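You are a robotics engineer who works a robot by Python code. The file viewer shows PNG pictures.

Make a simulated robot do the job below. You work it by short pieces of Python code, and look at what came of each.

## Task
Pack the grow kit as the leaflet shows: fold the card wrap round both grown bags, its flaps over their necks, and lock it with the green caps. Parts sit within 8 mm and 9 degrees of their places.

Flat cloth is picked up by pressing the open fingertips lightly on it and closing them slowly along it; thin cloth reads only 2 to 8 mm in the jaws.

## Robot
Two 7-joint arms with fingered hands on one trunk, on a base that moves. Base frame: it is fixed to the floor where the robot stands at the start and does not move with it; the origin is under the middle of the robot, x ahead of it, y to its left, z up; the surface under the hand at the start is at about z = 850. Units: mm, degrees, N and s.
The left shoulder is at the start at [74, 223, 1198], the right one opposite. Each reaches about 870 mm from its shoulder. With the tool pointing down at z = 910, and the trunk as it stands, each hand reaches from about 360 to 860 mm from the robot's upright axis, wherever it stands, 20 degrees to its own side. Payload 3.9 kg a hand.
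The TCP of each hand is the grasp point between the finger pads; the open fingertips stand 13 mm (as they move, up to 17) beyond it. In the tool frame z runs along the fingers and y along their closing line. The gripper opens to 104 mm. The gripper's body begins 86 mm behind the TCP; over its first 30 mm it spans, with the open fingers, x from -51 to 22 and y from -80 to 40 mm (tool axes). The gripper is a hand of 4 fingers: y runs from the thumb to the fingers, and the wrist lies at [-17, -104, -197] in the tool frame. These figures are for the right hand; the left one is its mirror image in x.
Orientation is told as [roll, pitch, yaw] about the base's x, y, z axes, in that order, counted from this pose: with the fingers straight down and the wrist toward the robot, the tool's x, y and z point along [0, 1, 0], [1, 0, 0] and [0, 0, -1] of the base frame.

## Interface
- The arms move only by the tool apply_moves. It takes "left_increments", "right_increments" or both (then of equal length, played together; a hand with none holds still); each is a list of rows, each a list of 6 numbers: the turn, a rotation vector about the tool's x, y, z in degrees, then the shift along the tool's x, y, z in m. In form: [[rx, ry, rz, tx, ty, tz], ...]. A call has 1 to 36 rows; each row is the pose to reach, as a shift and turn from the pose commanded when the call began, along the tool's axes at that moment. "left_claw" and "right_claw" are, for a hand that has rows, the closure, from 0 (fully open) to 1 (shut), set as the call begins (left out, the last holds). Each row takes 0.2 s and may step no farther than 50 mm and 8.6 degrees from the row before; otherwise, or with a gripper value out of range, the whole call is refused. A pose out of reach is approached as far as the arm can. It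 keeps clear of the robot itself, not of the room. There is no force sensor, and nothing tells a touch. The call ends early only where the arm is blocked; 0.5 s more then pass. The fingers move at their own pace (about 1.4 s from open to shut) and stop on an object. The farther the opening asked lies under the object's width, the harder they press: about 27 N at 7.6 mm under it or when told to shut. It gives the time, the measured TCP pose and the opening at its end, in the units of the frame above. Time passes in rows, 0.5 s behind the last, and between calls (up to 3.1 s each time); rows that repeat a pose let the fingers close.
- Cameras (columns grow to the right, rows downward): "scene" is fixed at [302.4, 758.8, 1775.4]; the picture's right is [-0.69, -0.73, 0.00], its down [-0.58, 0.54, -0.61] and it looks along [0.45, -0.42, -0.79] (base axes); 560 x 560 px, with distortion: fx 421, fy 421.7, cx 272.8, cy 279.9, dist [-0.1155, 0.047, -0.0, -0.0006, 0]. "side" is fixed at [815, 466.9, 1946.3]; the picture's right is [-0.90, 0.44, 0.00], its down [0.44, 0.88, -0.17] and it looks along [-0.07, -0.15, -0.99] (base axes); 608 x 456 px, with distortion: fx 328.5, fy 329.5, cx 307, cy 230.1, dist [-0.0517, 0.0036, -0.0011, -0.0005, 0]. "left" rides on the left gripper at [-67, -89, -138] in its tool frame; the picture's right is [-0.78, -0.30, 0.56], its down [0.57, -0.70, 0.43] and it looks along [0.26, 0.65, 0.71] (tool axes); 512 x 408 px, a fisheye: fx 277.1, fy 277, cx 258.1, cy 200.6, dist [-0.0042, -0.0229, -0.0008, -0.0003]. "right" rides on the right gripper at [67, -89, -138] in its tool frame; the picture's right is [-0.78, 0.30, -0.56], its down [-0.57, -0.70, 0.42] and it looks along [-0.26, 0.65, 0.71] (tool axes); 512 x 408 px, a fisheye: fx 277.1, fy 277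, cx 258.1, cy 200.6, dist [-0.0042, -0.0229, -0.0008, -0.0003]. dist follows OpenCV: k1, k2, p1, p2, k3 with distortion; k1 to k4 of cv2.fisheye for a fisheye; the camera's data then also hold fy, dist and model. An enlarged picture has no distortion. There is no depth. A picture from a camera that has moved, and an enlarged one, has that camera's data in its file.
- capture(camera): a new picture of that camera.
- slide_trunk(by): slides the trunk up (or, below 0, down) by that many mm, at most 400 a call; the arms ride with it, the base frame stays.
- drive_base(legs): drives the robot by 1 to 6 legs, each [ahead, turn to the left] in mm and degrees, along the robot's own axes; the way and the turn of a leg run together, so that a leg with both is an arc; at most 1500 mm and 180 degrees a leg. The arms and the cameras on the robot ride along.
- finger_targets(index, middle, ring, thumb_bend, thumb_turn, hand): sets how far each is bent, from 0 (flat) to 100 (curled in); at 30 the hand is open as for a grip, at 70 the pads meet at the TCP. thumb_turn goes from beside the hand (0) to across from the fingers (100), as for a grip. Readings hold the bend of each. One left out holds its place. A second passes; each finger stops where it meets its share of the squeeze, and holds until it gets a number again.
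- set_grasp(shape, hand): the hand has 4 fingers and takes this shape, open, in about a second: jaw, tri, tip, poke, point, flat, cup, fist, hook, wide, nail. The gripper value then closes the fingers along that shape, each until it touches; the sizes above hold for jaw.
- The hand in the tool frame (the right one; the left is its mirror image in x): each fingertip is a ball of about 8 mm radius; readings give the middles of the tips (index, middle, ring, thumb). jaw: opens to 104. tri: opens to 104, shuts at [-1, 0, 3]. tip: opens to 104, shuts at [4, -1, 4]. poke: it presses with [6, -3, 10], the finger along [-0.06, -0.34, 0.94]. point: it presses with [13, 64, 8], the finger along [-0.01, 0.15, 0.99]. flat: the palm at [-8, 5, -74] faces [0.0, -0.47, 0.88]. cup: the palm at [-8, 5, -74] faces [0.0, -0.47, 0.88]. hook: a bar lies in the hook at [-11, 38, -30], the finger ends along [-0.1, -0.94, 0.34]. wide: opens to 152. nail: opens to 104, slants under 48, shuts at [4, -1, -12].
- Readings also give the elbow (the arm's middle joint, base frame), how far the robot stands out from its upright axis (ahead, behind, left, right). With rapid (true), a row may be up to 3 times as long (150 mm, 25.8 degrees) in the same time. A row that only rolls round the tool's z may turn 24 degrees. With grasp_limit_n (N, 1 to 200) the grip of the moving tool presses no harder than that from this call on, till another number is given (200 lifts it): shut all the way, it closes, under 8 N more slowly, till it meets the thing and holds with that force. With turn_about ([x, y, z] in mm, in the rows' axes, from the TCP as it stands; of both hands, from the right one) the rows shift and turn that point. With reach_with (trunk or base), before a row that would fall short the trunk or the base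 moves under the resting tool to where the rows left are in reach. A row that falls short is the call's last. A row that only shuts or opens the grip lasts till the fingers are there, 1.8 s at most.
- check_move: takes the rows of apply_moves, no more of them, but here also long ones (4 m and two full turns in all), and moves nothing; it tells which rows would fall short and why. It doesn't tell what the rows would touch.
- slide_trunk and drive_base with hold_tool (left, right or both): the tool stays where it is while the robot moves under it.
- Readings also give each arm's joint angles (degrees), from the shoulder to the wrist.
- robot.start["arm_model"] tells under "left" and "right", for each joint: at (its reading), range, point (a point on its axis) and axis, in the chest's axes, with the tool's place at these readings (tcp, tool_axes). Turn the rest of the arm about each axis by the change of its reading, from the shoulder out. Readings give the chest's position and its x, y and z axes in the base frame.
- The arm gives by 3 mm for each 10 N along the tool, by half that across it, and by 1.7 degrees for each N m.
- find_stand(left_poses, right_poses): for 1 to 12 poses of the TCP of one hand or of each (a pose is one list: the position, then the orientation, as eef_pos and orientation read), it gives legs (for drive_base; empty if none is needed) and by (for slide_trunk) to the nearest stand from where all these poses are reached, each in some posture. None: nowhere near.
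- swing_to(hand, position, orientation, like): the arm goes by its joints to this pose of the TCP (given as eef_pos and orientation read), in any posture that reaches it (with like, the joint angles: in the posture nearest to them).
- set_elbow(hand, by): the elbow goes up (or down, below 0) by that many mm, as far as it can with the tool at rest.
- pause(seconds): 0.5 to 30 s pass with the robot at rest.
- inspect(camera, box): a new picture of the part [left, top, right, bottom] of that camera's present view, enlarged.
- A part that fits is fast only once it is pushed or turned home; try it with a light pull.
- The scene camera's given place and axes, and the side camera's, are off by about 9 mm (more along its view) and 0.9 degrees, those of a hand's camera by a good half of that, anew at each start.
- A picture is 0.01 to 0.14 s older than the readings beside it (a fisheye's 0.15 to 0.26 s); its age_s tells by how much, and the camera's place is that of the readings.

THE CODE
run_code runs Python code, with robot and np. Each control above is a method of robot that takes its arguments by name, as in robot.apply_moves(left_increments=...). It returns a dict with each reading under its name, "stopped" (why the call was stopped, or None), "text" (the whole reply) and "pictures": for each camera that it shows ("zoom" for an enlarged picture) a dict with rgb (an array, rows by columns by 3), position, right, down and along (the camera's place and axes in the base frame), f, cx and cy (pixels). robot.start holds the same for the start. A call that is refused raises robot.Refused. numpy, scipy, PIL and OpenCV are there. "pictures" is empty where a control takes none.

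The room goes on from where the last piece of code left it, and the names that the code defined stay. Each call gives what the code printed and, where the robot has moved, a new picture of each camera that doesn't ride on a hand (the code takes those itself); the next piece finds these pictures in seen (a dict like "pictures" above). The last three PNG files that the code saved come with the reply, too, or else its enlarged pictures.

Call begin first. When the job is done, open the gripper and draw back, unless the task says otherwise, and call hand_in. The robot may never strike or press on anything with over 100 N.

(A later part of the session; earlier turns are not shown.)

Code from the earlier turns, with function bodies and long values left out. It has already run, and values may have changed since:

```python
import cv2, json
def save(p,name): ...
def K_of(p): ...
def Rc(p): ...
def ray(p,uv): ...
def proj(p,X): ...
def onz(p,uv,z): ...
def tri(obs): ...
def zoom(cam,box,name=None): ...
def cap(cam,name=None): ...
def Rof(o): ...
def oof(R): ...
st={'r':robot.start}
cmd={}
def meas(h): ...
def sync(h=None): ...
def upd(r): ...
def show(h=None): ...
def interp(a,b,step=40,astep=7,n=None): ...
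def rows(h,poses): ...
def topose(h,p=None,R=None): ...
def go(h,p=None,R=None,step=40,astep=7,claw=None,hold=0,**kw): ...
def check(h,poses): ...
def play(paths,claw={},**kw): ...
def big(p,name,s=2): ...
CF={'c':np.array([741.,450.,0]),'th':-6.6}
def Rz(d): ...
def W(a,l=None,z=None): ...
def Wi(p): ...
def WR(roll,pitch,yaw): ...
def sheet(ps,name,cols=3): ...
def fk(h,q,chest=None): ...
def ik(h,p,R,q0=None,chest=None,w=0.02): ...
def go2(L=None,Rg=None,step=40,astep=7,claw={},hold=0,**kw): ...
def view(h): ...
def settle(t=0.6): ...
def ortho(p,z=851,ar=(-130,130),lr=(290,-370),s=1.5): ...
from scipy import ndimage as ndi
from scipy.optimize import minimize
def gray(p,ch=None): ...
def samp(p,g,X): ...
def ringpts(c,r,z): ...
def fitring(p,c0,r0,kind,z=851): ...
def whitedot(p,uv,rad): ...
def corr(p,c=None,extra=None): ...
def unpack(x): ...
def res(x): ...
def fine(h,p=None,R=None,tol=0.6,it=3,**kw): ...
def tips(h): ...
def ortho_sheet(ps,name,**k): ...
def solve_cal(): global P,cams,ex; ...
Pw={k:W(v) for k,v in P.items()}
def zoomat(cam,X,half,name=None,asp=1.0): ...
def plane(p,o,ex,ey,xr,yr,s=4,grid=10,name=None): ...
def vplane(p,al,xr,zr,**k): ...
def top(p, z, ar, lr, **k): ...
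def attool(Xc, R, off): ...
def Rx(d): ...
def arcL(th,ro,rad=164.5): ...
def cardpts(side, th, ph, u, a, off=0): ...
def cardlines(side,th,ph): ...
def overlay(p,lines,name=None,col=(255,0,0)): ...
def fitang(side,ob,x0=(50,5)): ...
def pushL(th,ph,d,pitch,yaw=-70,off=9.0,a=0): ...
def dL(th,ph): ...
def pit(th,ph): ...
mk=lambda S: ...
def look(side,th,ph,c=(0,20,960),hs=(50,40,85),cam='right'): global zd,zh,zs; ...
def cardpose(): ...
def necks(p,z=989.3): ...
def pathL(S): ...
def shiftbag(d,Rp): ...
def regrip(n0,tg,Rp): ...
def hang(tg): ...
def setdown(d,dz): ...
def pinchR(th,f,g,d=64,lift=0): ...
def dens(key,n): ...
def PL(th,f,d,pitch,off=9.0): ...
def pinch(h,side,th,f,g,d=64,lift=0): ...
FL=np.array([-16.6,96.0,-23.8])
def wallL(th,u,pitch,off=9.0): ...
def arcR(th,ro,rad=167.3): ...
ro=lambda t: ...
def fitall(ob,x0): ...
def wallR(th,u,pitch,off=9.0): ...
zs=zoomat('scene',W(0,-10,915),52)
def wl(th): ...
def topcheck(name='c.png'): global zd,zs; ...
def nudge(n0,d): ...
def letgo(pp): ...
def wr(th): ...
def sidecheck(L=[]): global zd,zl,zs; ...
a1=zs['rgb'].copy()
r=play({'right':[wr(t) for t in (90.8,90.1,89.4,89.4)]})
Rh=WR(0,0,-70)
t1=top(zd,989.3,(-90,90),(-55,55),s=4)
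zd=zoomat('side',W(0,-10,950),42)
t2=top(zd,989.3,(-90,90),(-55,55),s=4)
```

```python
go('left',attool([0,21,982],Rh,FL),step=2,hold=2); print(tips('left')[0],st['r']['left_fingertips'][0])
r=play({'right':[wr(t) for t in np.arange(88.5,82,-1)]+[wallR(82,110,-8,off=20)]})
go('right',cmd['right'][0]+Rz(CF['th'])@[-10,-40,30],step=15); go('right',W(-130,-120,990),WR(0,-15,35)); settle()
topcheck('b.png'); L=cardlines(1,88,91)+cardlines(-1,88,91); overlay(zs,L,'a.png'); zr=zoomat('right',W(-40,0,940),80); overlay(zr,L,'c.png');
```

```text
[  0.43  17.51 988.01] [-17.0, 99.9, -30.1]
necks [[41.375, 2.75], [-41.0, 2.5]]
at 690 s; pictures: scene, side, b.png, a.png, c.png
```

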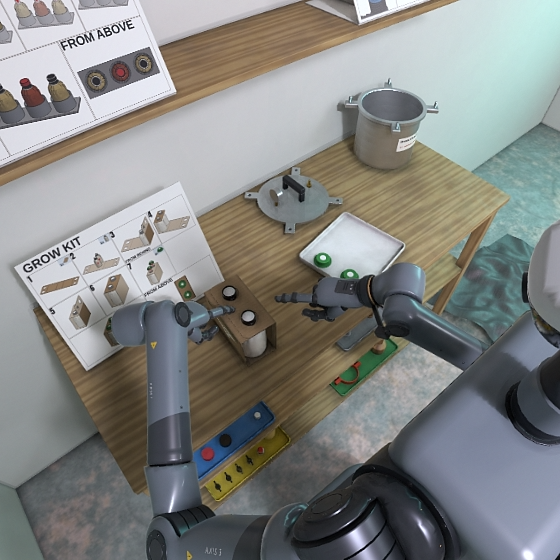

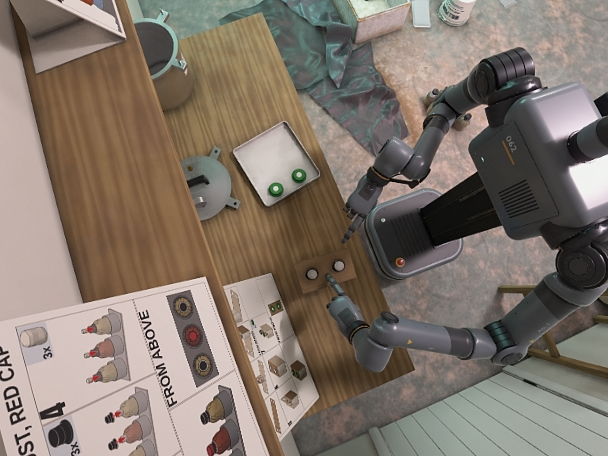

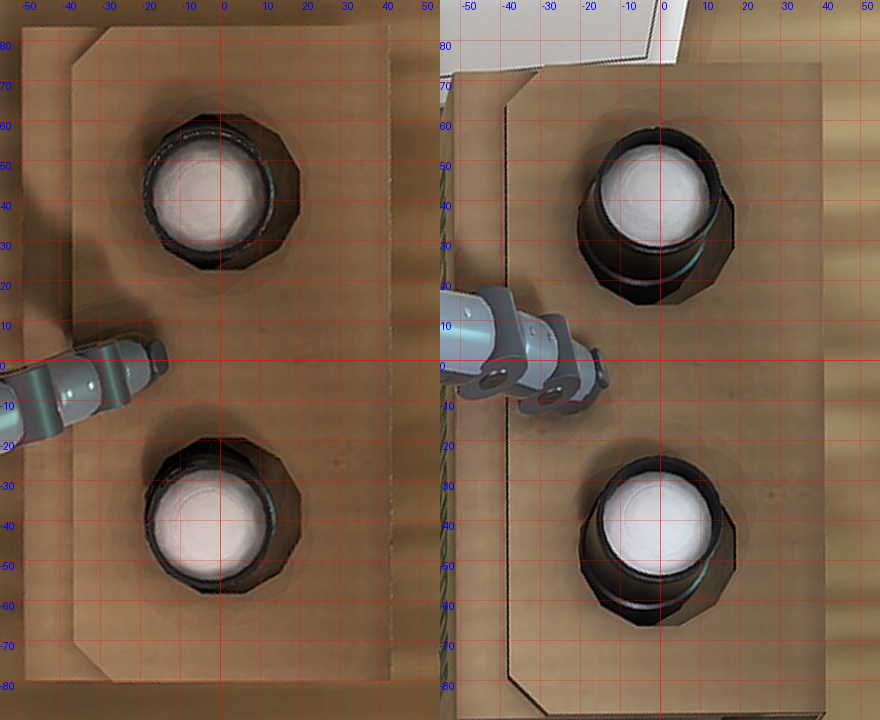

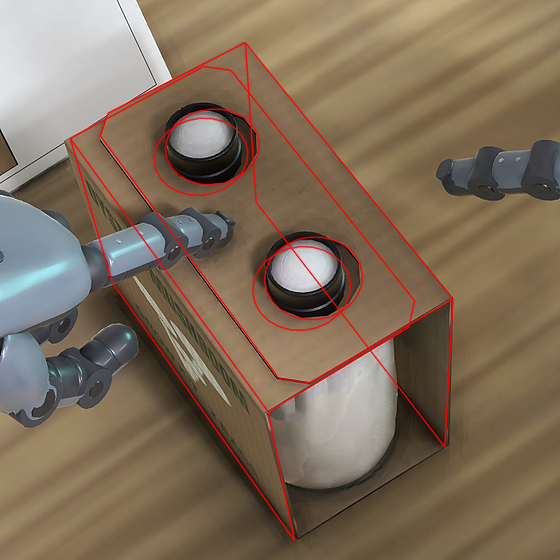

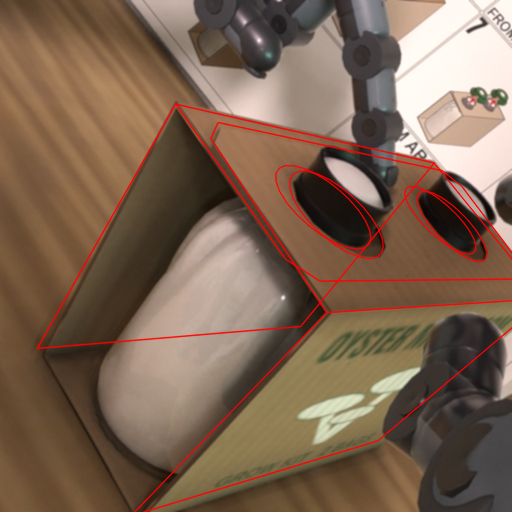

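```python
go('right',W(-60,-230,1020),WR(0,0,20))
r=upd(robot.set_grasp(shape='tri',hand='right')); go('right',claw=0.5,hold=4); print(st['r']['right_finger_gap'],st['r']['right_fingertips'])
CA=Wi(Pw['CA']); CB=Wi(Pw['CB']); print(CA,CB)
zt=zoomat('side',W(35,-330,860),40); top(zt,866.5,(-70,160),(-400,-240),s=4,name='a.png')
q=corr(zt); print([fitring(q,c[:2],9,'edge',z=866.5)[0] for c in (CA,CB)])
```

```text
52.0 [[10.3, 32.9, 4.1], [-11.2, 34.1, 4.4], [-30.3, -7.2, -54.2], [0.0, -35.1, 2.7]]
[  73.06 -311.22  867.86] [ -16.79 -335.65  867.86]
[array([  72.06, -311.22,    9.  ]), array([ -17.79, -336.65,    9.  ])]
at 696 s; pictures: scene, side, a.png
```

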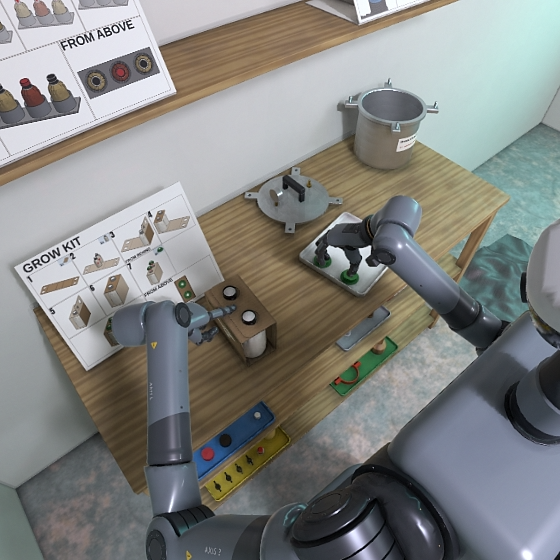

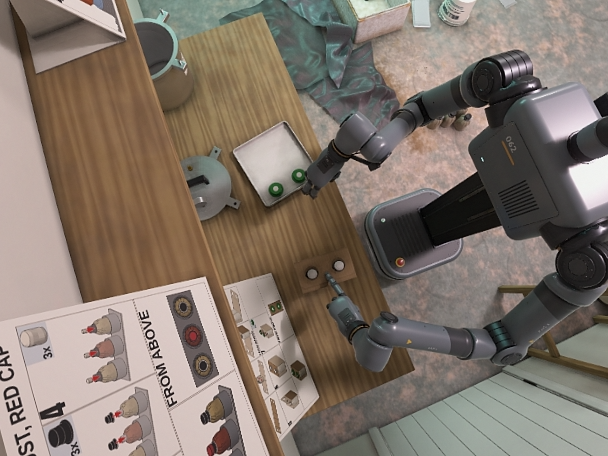

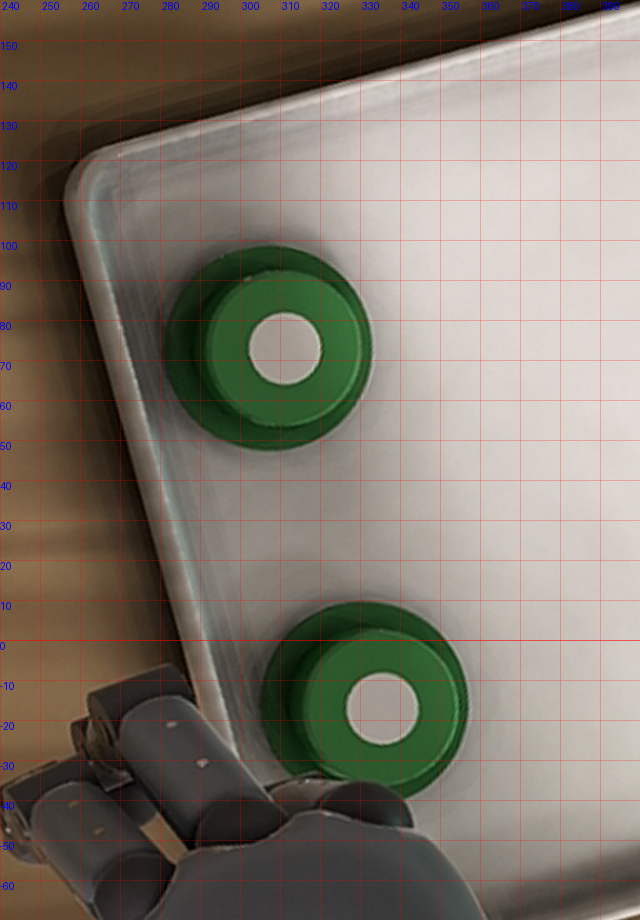

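```python
Rc_=WR(0,0,5); NC=[-0.8,-0.5,3.5]; ca=[73,-311.2]
go('right',attool([*ca,940],Rc_,NC),Rc_); fine('right',attool([*ca,885],Rc_,NC),Rc_,step=15)
z=zoomat('right',W(*ca,866),70); print(fitring(corr(z),ca,9,'edge',z=866.5)[0])
fine('right',attool([*ca,863],Rc_,NC),Rc_,step=6); show('right'); print(tips('right'))
z=zoomat('right',W(*ca,862),85,'a.png'); print(fitring(corr(z),ca,9,'edge',z=866.5)[0]); top(z,866.5,(ca[0]-40,ca[0]+40),(ca[1]-40,ca[1]+40),s=6,name='b.png');
```

```text
[  72.  -313.2    9. ]
right pos [764.1, 137.6, 866.2] ori [0.3, 0.1, -4.2] gap 52.1 | err [ 1.19 -0.85 -0.3 ] | elbow [312.0, 162.0, 1036.1] q [16.0, 19.1, -10.1, 85.8, 14.4, -61.5, 12.6]
[[ 106.59 -297.79  862.1 ]
 [ 109.99 -318.98  862.88]
 [  70.39 -342.1   920.25]
 [  39.82 -313.51  863.36]]
[  75.  -314.2    9. ]
at 707 s; pictures: scene, side, a.png, b.png
```

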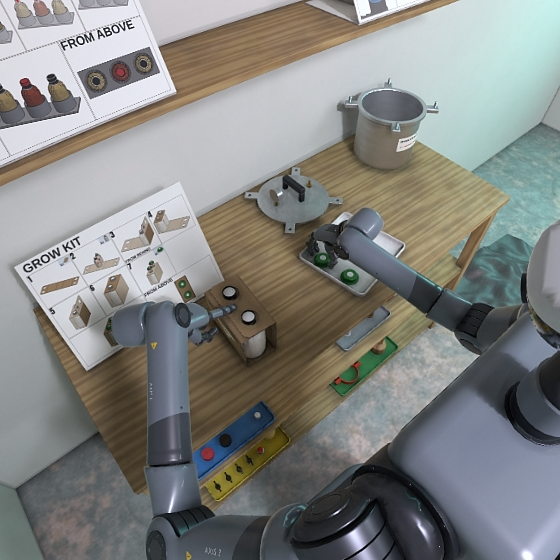

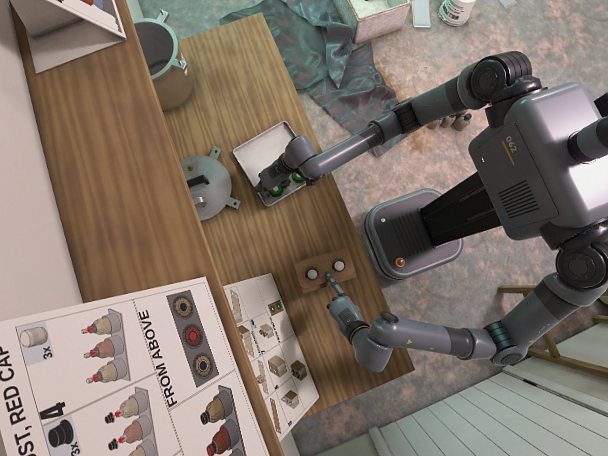

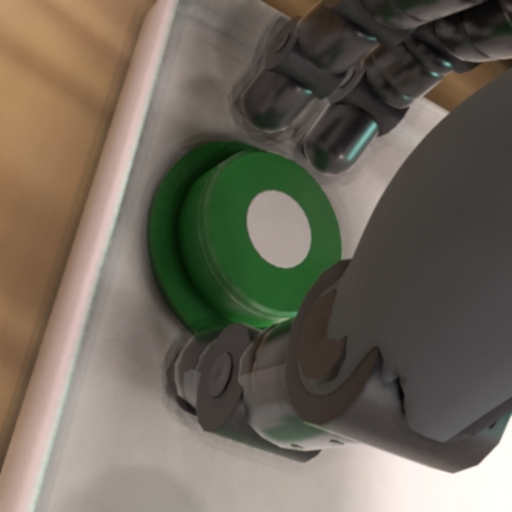

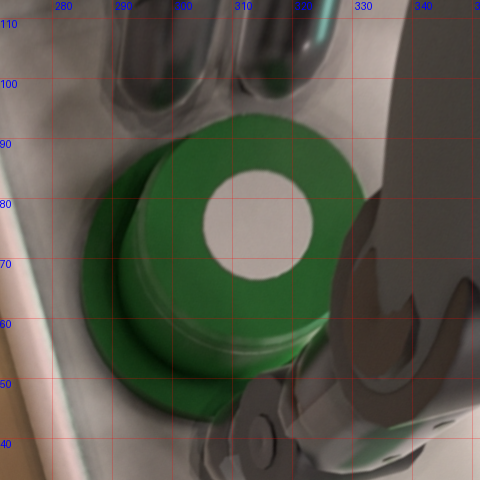

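```python
go('right',cmd['right'][0]+Rz(CF['th'])@[-0.5,-1,-0.8],hold=1)
r=go('right',claw=1.0,hold=6,grasp_limit_n=25); print(r['right_finger_gap'],r['right_fingertips']); show('right')
zc0=r['right_eef_pos'][2]
def dot_in_tool(hz):
    z=zoomat('right',meas('right')[0],70); q=corr(z); p,R=meas('right')
    g=z['rgb'].astype(int); m=(g.min(2)>95)&(np.abs(g[...,1]-g[...,0])<25)
    green=(g[...,1]>g[...,0]+20); hull=np.zeros(m.shape,np.uint8); lab,n=ndi.label(green); big_=lab==(1+np.argmax(np.bincount(lab.ravel())[1:]))
    inner=ndi.binary_fill_holes(big_)&~big_; lab,n=ndi.label(inner); d=lab==(1+np.argmax(np.bincount(lab.ravel())[1:]))
    c=max(cv2.findContours(d.astype(np.uint8),cv2.RETR_EXTERNAL,cv2.CHAIN_APPROX_NONE)[0],key=len)[:,0,:].astype(float)
    D_=ray(q,c)@R; o=(q['position']-p)@R; X=o+D_*((hz-o[2])/D_[:,2])[:,None]
    e=cv2.fitEllipse(X[:,:2].astype(np.float32)); return z,np.round(e[0],2),np.round(e[1],2),round(e[2])
hz=zc0-866.5
z1,*e=dot_in_tool(hz); print(hz,e)
go('right',cmd['right'][0]+[0,0,40],step=8); settle(); z2,*e=dot_in_tool(hz); print(e,st['r']['right_finger_gap']); sheet([z1,z2],'a.png',2)
```

```text
30.8 [[7.4, 18.7, 4.3], [-10.9, 21.6, 3.1], [-30.2, -7.1, -54.6], [-1.2, -30.1, 3.3]]
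right pos [762.4, 136.9, 867.4] ori [0.4, -0.3, -4.4] gap 30.8 | err [ 0.15 -0.64  1.7 ] | elbow [314.8, 160.5, 1033.3] q [15.8, 19.1, -10.0, 86.1, 14.4, -61.3, 12.6]
0.8999999999999773 [array([-1.71, -4.17]), array([18.3 , 18.54]), 58]
[array([-2.19, -1.62]), array([18.15, 18.4 ]), 101] 26.6
at 713 s; pictures: scene, side, a.png
```

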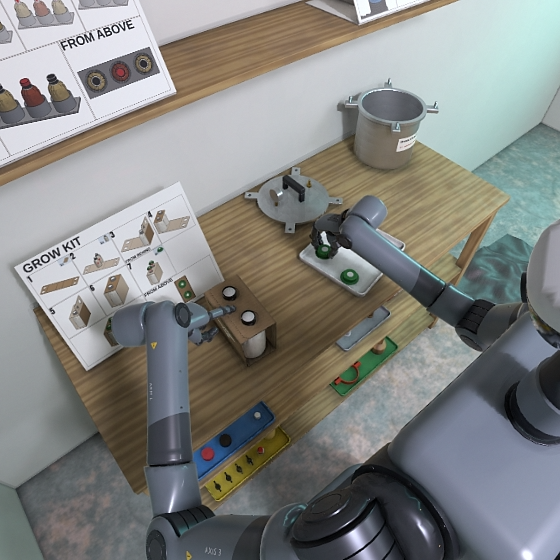

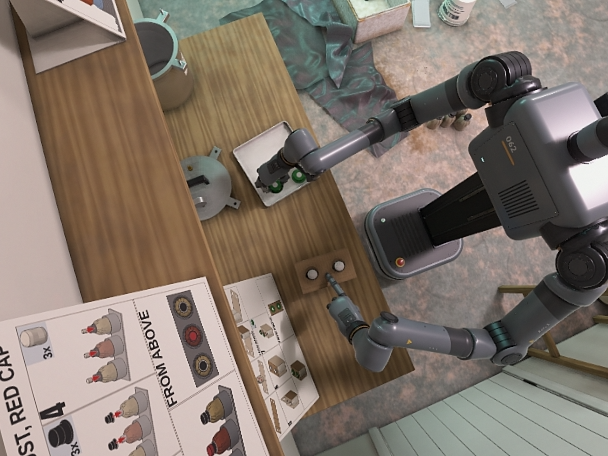

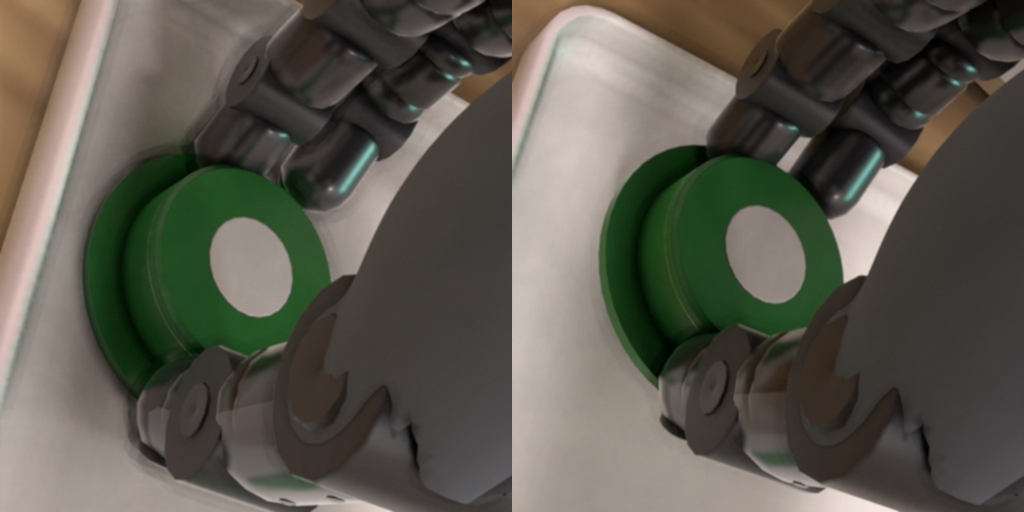

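```python
def fitneck(z,c0,zz=989.3):
    q=corr(z); g=np.log(gray(q,1)+8)
    def sc(x): 
        v=np.clip(samp(q,g,ringpts(x[:2],x[2]-0.8,zz))-samp(q,g,ringpts(x[:2],x[2]+0.8,zz)),-0.4,0.1); return np.nan_to_num(v).mean()
    best=min(([c0[0]+i,c0[1]+j,15.5] for i in np.arange(-6,6.1,.75) for j in np.arange(-6,6.1,.75)),key=sc)
    return minimize(lambda x:sc(np.r_[x,15.5]),best[:2],method='Nelder-Mead',options={'initial_simplex':np.vstack([best[:2],np.array(best[:2])+np.eye(2)*.4])}).x
DT=np.array([-2.19,-1.62,0.9]); Rq=WR(0,0,40)
go('right',attool([60,-250,1040],WR(0,0,20),DT),WR(0,0,20),step=25)
go('right',attool([50,-30,1040],Rq,DT),Rq,step=25); fine('right',attool([50,-25,1030],Rq,DT),Rq); settle()
z=zoomat('right',W(41,0,989),70,'a.png'); nf=fitneck(z,(43,0)); print(nf); top(z,989.3,(10,75),(-32,32),s=7,name='b.png')
z2,*e=dot_in_tool(0.9); print(e)
zl=zoomat('left',Wi(meas('right')[0]) and W(50,-25,1024) if False else W(50,-25,1024),45,'c.png')
```

```text
[43.59  5.59]
[array([-1.24, -0.48]), array([18.12, 18.56]), 75]
at 722 s; pictures: scene, side, a.png, b.png, c.png
```

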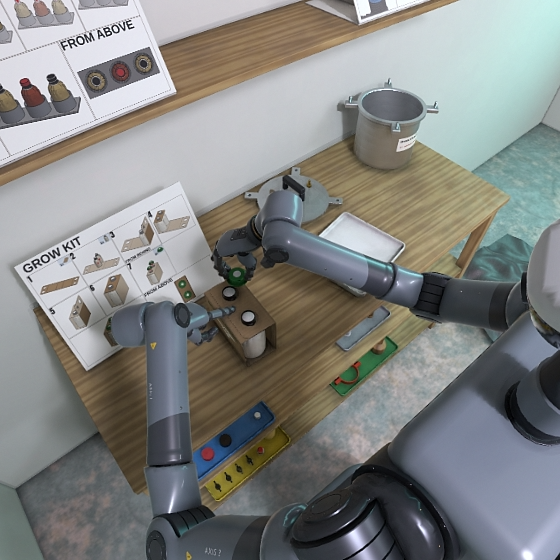

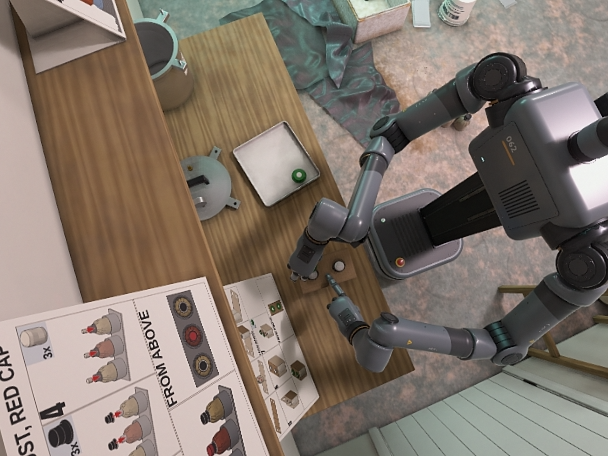

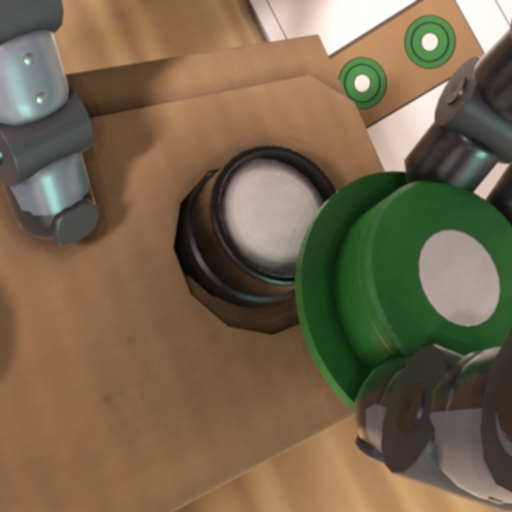

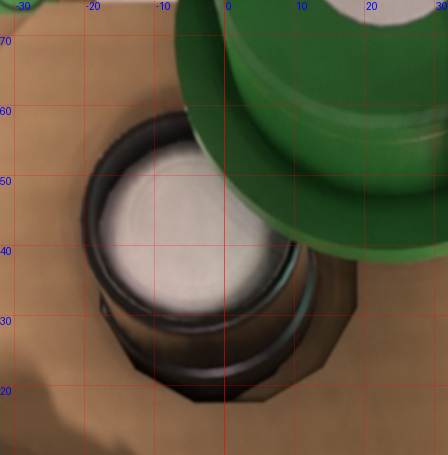

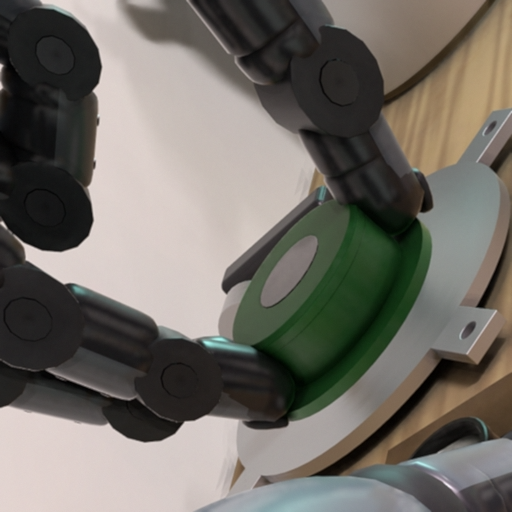

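```python
topcheck('b.png'); print(tips('left')[0],st['r']['left_fingertips'][0])
z=zoomat('scene',W(-41,0,870),22); top(z,851.5,(-100,10),(-55,55),s=6,name='c.png'); overlay(zs,cardlines(1,88,91)+cardlines(-1,88,91),'a.png');
```

```text
necks [[40.51084052999636, 4.547412808090149], [-41.0, 3.75]]
[ -1.26  21.45 983.12] [-17.4, 96.5, -23.9]
at 722 s; pictures: b.png, c.png, a.png
```

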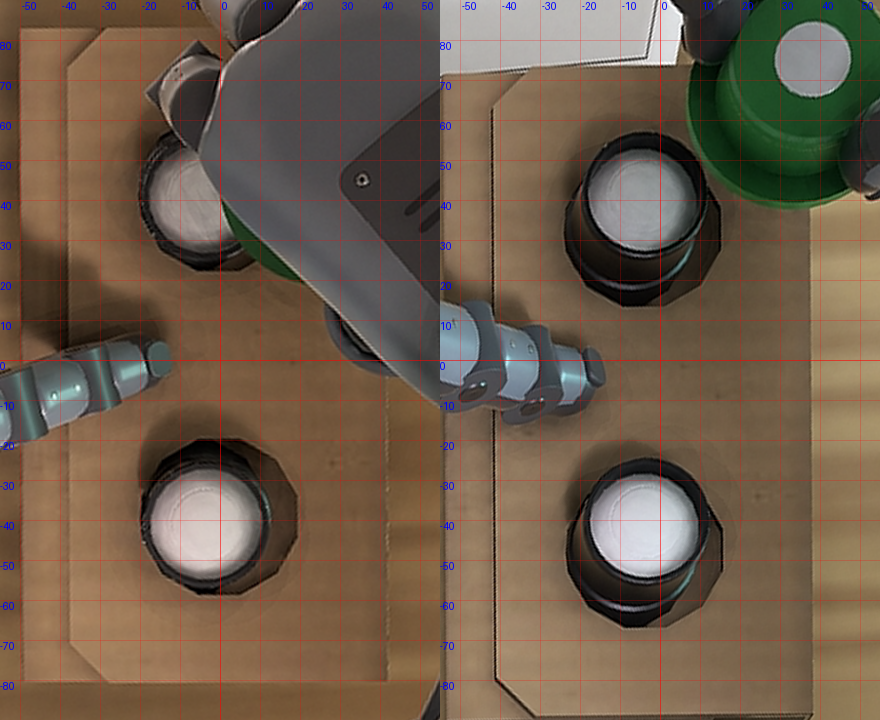

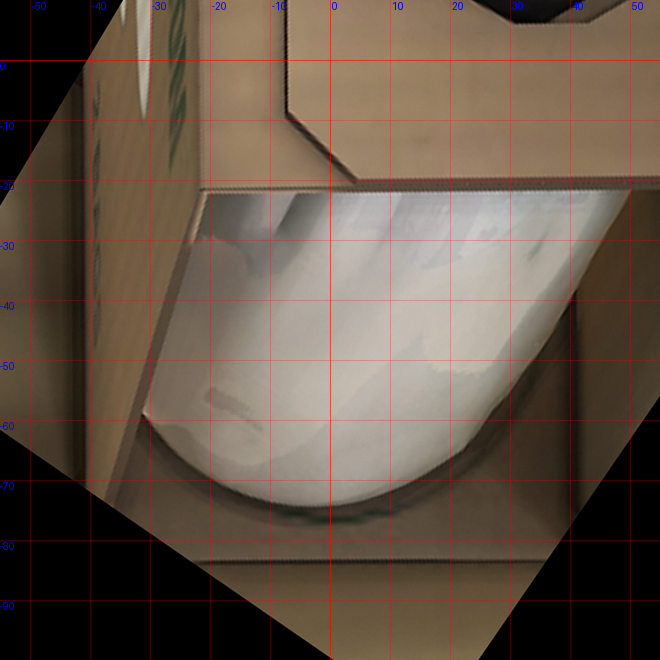

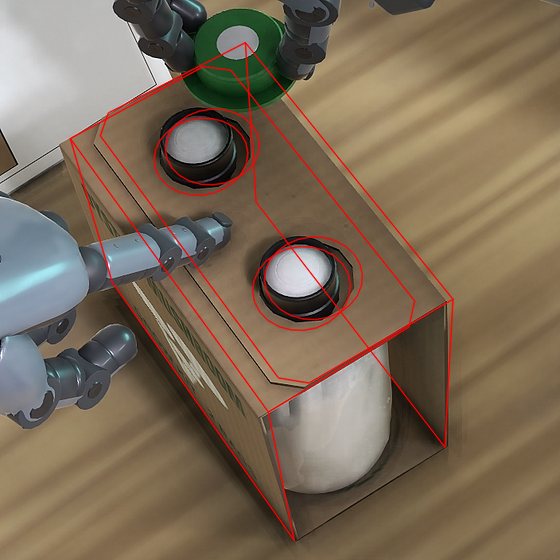

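```python
go('right',attool([50,-70,1040],Rq,DT),Rq,step=20)
def footcheck():
    z=zoomat('scene',W(-41,0,870),22); return top(z,851.5,(-90,-40),(-50,50),s=6)
def state():
    zd=zoomat('side',W(0,-10,950),42); n=necks(zd); print(st['r']['t'],'necks',n.round(1).tolist(),'tip',tips('left')[0],st['r']['left_fingertips'][0]); return top(zd,976,(-90,10),(-60,60),s=5)
Z=Rz(CF['th']); p0=cmd['left'][0].copy(); A=[];B=[]
go('left',p0+Z@[0,-6,1.0],step=1,hold=1); A.append(state()); B.append(footcheck())
settle(8); A.append(state()); B.append(footcheck())
sheet(A,'a.png',2); sheet(B,'b.png',1)
```

```text
725.5 necks [[40.9, 3.9], [-41.1, 3.2]] tip [ -0.27  12.59 988.45] [-17.1, 100.0, -30.6]
733.5 necks [[40.6, 4.0], [-41.1, 3.9]] tip [ -0.28  14.88 982.98] [-15.9, 94.7, -22.9]
at 734 s; pictures: scene, side, a.png, b.png
```

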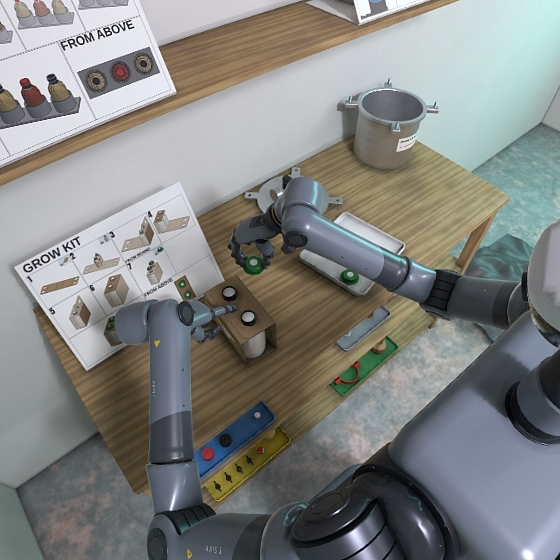

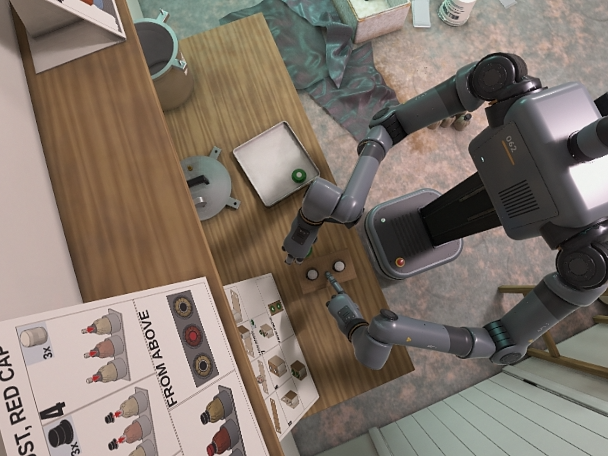

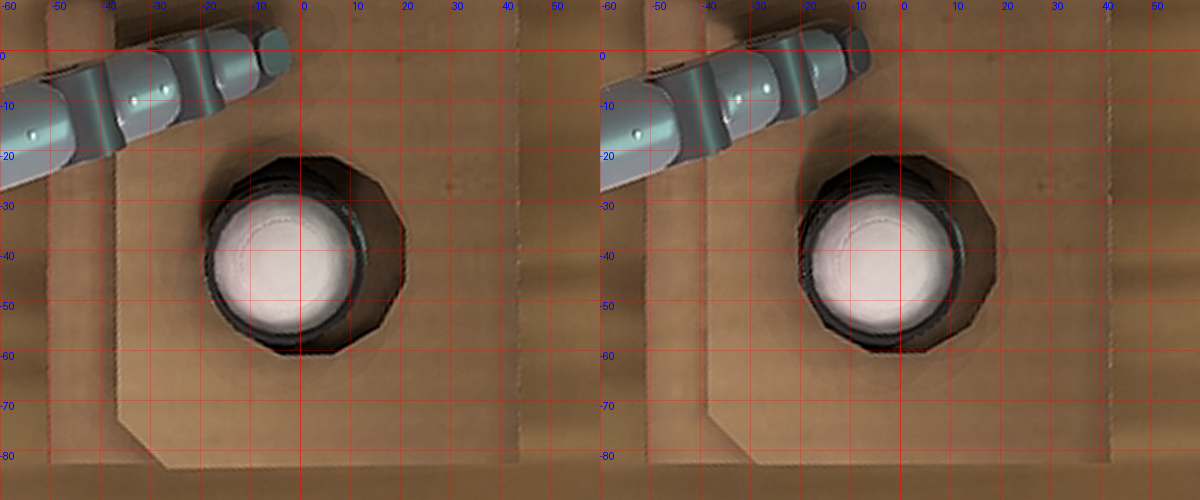

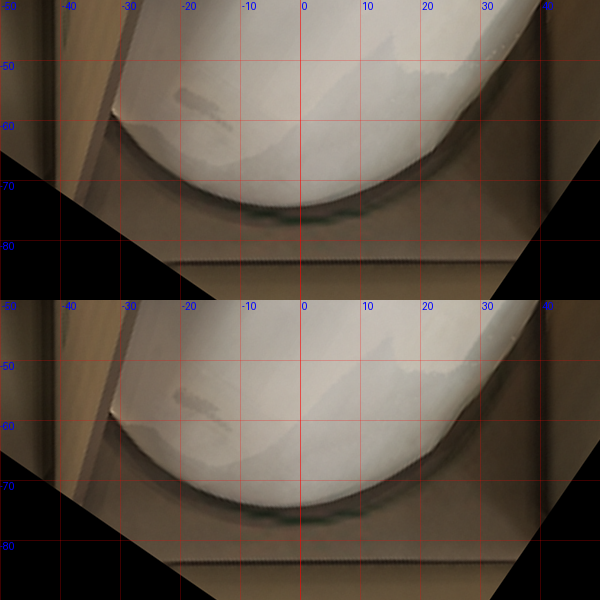

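```python
fine('right',attool([50,-22,1026],Rq,DT),Rq,step=20); settle()
z=zoomat('right',W(41,3,989),70); nf=fitneck(z,(43,4)); print(nf)
z2,c,*e=dot_in_tool(0.9); print(c,e); DT=np.r_[c,0.9]
go('right',attool([*nf,1022],Rq,DT),Rq,step=8); fine('right',attool([*nf,1009],Rq,DT),Rq,step=5,tol=0.5,it=4); settle(); show('right')
z2,c,*e=dot_in_tool(0.9); p,R=meas('right'); print('dot',Wi(p+R@np.r_[c,0.9]),c,e)
zl=zoomat('left',W(41,3,995),40); zs=zoomat('scene',W(41,3,995),20); zr=zoomat('right',W(41,3,995),70)
sheet([vplane(zl,[40.7,4],(-45,45),(965,1030),s=7),vplane(zs,[40.7,4],(-45,45),(965,1030),s=7)],'a.png',2); save(zr,'b.png')
```

```text
[41.71  4.55]
[ 0.16 -2.81] [array([17.96, 18.62]), 69]
right pos [784.7, 456.4, 1008.9] ori [-0.2, 0.6, 31.1] gap 26.5 | err [-0.34  0.76 -1.  ] | elbow [423.5, 211.6, 1093.6] q [41.2, 12.8, -36.9, 90.6, 28.3, -76.2, 14.5]
dot [  42.83    4.79 1008.02] [-1.19 -1.89] [array([17.85, 18.49]), 72]
at 748 s; pictures: scene, side, a.png, b.png
```

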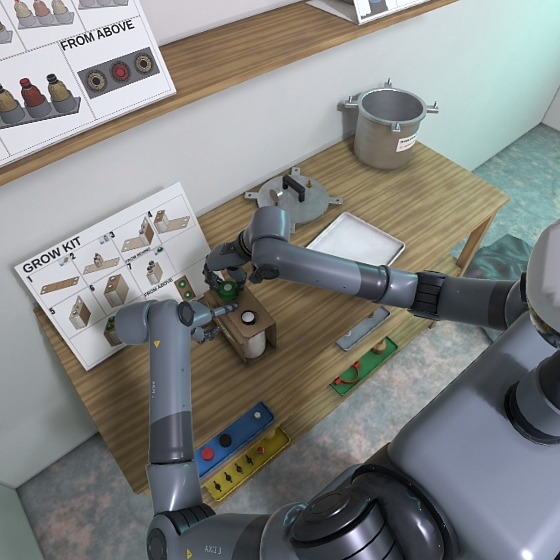

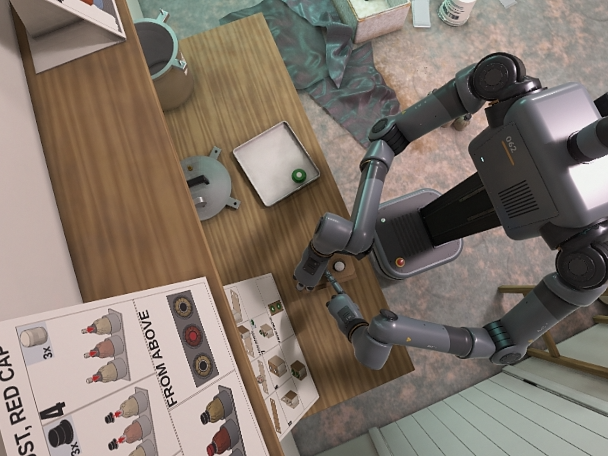

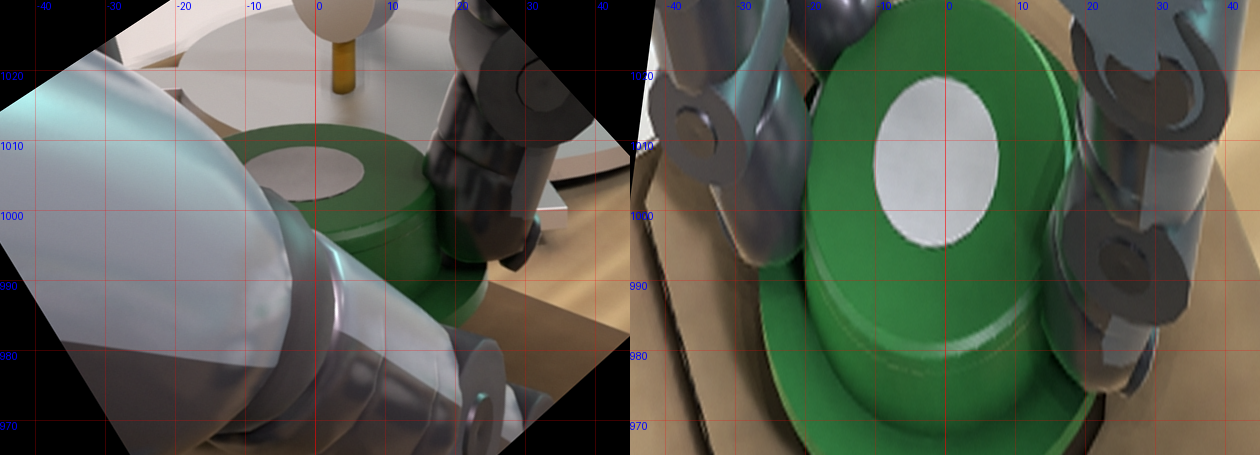

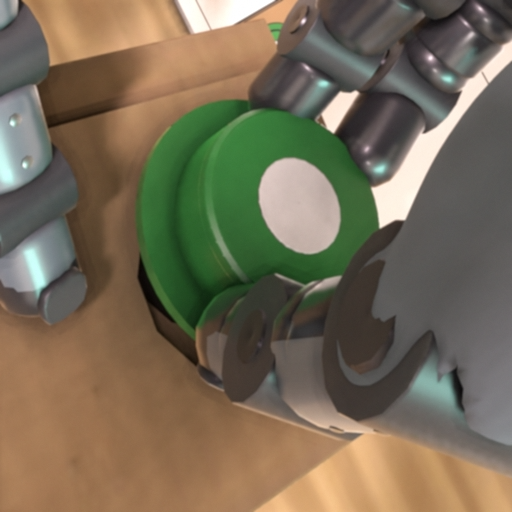

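```python
p0=cmd['right'][0].copy()+Z@[-1.5,-0.2,0]; go('right',p0,hold=1); z0=st['r']['right_eef_pos'][2]; print(z0,p0[2]); ims=[]
for dz in (4,8,11,14,16,18):
    r=go('right',p0+[0,0,-dz],step=2,hold=1); z2,c,*e=dot_in_tool(0.9)
    print(dz,'moved',round(z0-r['right_eef_pos'][2],1),r['right_orientation'],r['right_finger_gap'],'dot',c,e)
    if dz in (8,14,18): ims.append(vplane(zoomat('left',W(41,3,995),40),[40.7,4],(-15,45),(965,1020),s=7))
    if r.get('bad'): break
sheet(ims,'a.png',3); zoomat('right',W(41,3,985),70,'b.png'); zoomat('scene',W(41,3,985),25,'c.png');
```

```text
1008.6 1009.8999999999999
4 moved 4.3 [-0.2, 0.6, 31.1] 26.5 dot [-0.82 -1.1 ] [array([17.8 , 18.42]), 74]
8 moved 6.3 [-0.2, 0.6, 31.1] 26.5 dot [ 0.09 -3.25] [array([17.52, 18.16]), 71]
11 moved 10.7 [-0.2, 0.6, 31.1] 26.5 dot [-0.75 -0.31] [array([18.02, 18.72]), 72]
14 moved 13.4 [-0.2, 0.6, 31.1] 26.5 dot [-0.56 -1.25] [array([17.76, 18.34]), 71]
16 moved 13.9 [-0.3, 0.1, 31.1] 25.3 dot [-0.94 -1.51] [array([17.86, 18.17]), 75]
18 moved 12.8 [-0.3, 0.0, 31.0] 24.3 dot [ 1.02 -3.29] [array([17.75, 18.02]), 74]
at 755 s; pictures: scene, side, a.png, b.png, c.png
```

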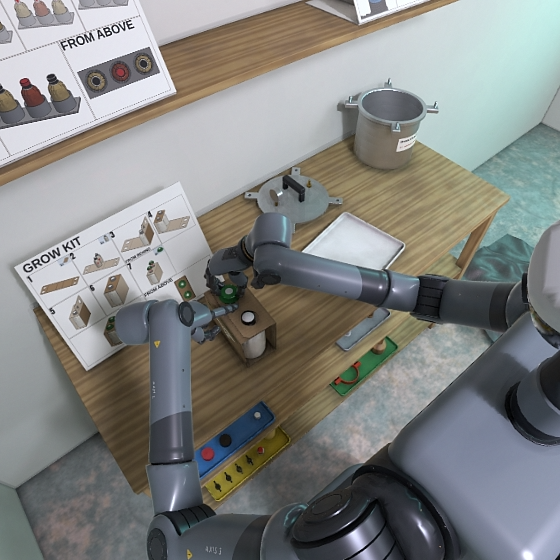

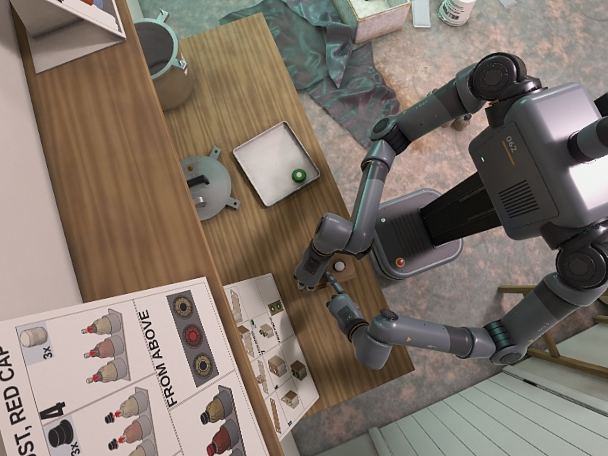

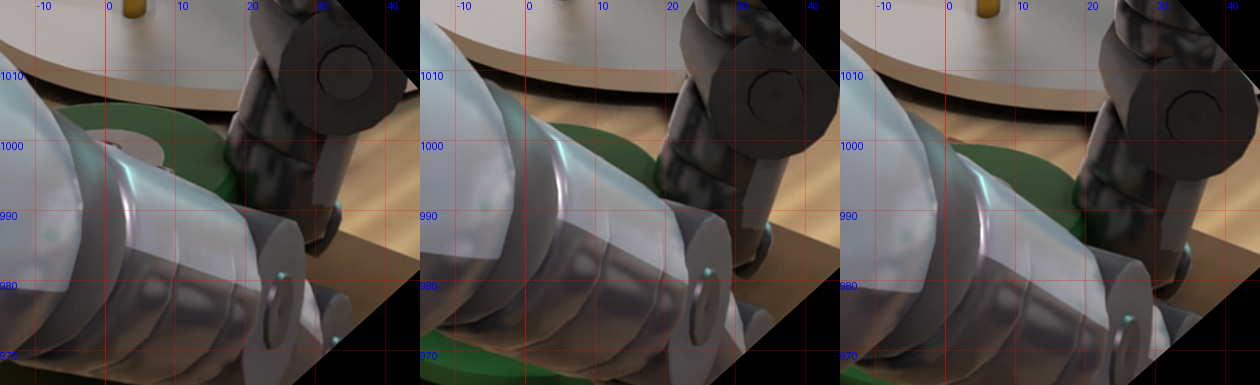

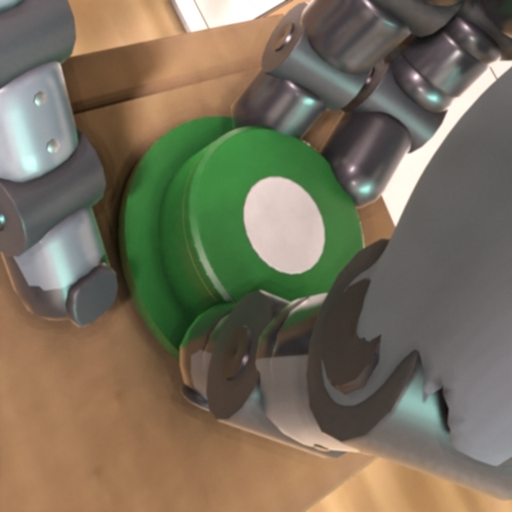

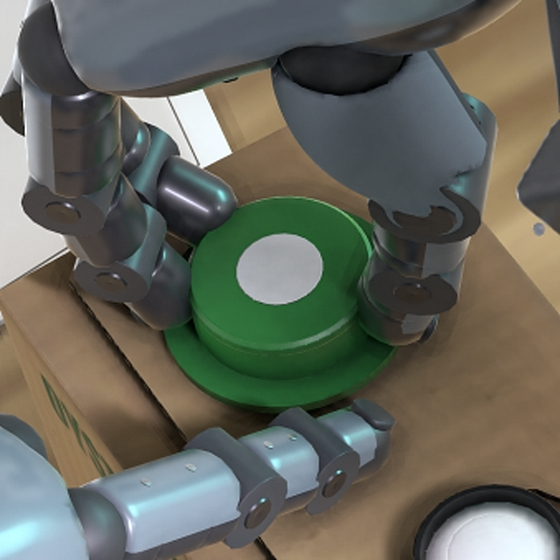

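```python
def dotpix(z):
    g=z['rgb'].astype(int); green=(g[...,1]>g[...,0]+20)&(g[...,1]>g[...,2]+5); H,Wd=green.shape
    lab,n=ndi.label(green); out=[]
    for i in 1+np.argsort(-np.bincount(lab.ravel())[1:])[:3]:
        b=lab==i; inner=ndi.binary_fill_holes(b)&~b; l2,n2=ndi.label(inner)
        if n2==0: continue
        d=l2==(1+np.argmax(np.bincount(l2.ravel())[1:]))
        if d.sum()>150: yy,xx=np.nonzero(d); out.append(np.array([xx.mean(),yy.mean()]))
    return out
def dot3(X,cams=('scene','right'),half={'scene':20,'right':70,'left':45,'side':15}):
    ob=[]
    for c in cams:
        z=zoomat(c,W(X),half[c]); uv=proj(corr(z),W(X)); ds=dotpix(z)
        if ds: ob.append((corr(z),min(ds,key=lambda d:np.linalg.norm(d-uv))))
    if len(ob)<2: return None
    P_,e=tri(ob); return Wi(P_),e,[Wi(onz(q,uv,991.3))[:2].round(1).tolist() for q,uv in ob]
print(dot3([41,4,992]))
for dz in (20,22):
    r=go('right',p0+[0,0,-dz],step=2,hold=2); print(dz,'moved',round(z0-r['right_eef_pos'][2],1),r['right_orientation'],r['right_finger_gap'],r['right_fingertips']); print(dot3([41,4,992]))
    if r.get('bad'): break
zoomat('right',W(41,3,985),70,'b.png');
```

```text
(array([ 41.85,   3.69, 991.33]), [0.8, 0.8], [[41.0, 4.1], [42.8, 3.4]])
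20 moved 13.4 [-0.3, -0.1, 31.0] 24.5 [[8.6, 20.3, 5.3], [-11.1, 18.1, 1.3], [-30.9, -4.5, -64.7], [0.3, -28.3, 3.3]]
(array([ 40.91,   4.65, 990.87]), [0.2, 0.2], [[40.4, 4.9], [40.8, 4.6]])
22 moved 13.6 [-0.4, -0.3, 31.0] 24.5 [[8.6, 20.3, 5.3], [-11.1, 18.1, 1.3], [-30.9, -4.5, -64.7], [0.3, -28.3, 3.3]]
(array([ 40.69,   4.39, 991.01]), [0.2, 0.2], [[40.3, 4.6], [40.7, 4.3]])
at 757 s; pictures: scene, side, b.png
```

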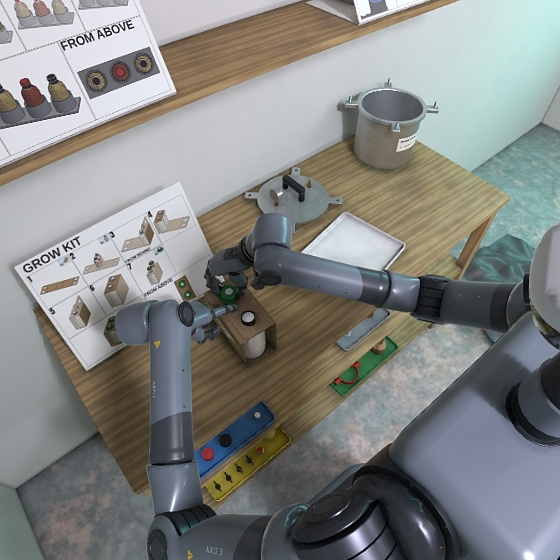

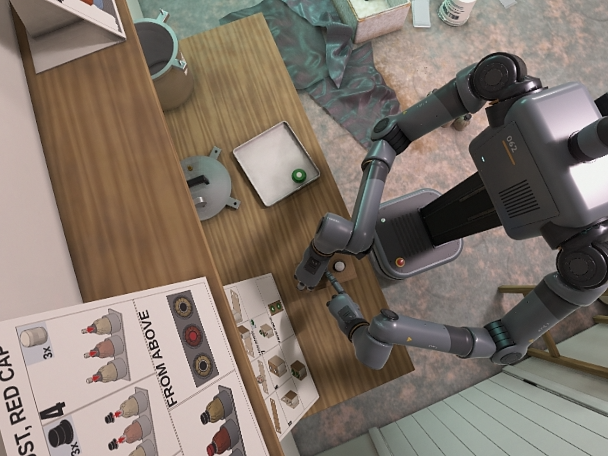

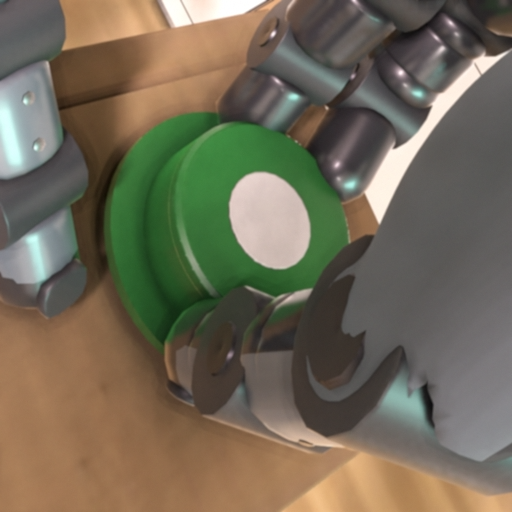

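```python
import inspect as _ins
print(cmd)
print(meas('right'))
print(p0, Wi(p0) if True else None)
```

```text
{'left': (array([741.57, 568.81, 959.2 ]), array([[ 0.98,  0.19, -0.  ],
       [ 0.19, -0.98, -0.  ],
       [-0.  , -0.  , -1.  ]])), 'right': (array([783.53, 455.68, 987.9 ]), array([[-0.51,  0.86, -0.  ],
       [ 0.86,  0.51,  0.  ],
       [-0.  , -0.  , -1.  ]]))}
(array([783.8, 456.6, 995. ]), array([[-0.51,  0.86,  0.01],
       [ 0.86,  0.52, -0.  ],
       [-0.01,  0.01, -1.  ]]))
[ 783.53  455.68 1009.9 ] [  42.47    6.03 1009.9 ]
at 757 s; pictures: none, as the robot has not moved
```

```python
print(st['r'].get('right_finger_gap'), tips('right'), tips('left')[0])
def shots(name):
    a=zoomat('scene',W(30,0,920),55); b=zoomat('side',W(0,0,960),42); c=cap('left'); d=cap('right')
    sheet([a['rgb'],b['rgb'],c['rgb'],d['rgb']],name,2)
    return a,b
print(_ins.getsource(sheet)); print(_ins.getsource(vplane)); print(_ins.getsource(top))
go('right',p0+[0,0,-13.5],Rq,step=3); settle(0.6); show('right')
print(dot3([41,4,991]))
A0=shots('a.png')
```

```text
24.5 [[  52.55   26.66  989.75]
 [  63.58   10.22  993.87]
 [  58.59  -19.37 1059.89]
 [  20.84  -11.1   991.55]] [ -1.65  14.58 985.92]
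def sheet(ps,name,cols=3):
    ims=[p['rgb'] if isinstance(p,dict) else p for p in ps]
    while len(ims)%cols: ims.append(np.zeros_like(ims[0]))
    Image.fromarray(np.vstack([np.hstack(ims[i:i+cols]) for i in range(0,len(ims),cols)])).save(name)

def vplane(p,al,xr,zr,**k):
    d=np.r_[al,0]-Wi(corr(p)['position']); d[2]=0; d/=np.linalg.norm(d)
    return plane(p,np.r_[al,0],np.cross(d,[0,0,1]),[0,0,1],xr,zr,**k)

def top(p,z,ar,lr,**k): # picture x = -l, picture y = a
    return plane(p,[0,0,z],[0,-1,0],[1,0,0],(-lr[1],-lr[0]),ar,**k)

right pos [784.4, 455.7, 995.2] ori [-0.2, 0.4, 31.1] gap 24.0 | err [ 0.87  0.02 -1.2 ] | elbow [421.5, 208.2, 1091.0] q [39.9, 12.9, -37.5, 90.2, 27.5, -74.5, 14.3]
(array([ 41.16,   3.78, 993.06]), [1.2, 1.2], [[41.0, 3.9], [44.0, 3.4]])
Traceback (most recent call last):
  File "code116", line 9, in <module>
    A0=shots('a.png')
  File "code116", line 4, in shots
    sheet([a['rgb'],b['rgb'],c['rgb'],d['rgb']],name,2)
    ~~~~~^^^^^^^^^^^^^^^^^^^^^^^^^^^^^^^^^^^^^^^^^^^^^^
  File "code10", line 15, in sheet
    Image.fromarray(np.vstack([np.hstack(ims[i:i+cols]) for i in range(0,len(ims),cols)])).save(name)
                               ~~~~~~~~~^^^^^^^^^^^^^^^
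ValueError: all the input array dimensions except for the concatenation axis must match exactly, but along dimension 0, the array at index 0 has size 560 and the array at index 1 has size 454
at 759 s; pictures: scene, side, 1301_zoom.png, 1303_zoom.png, 1305_zoom.png
```

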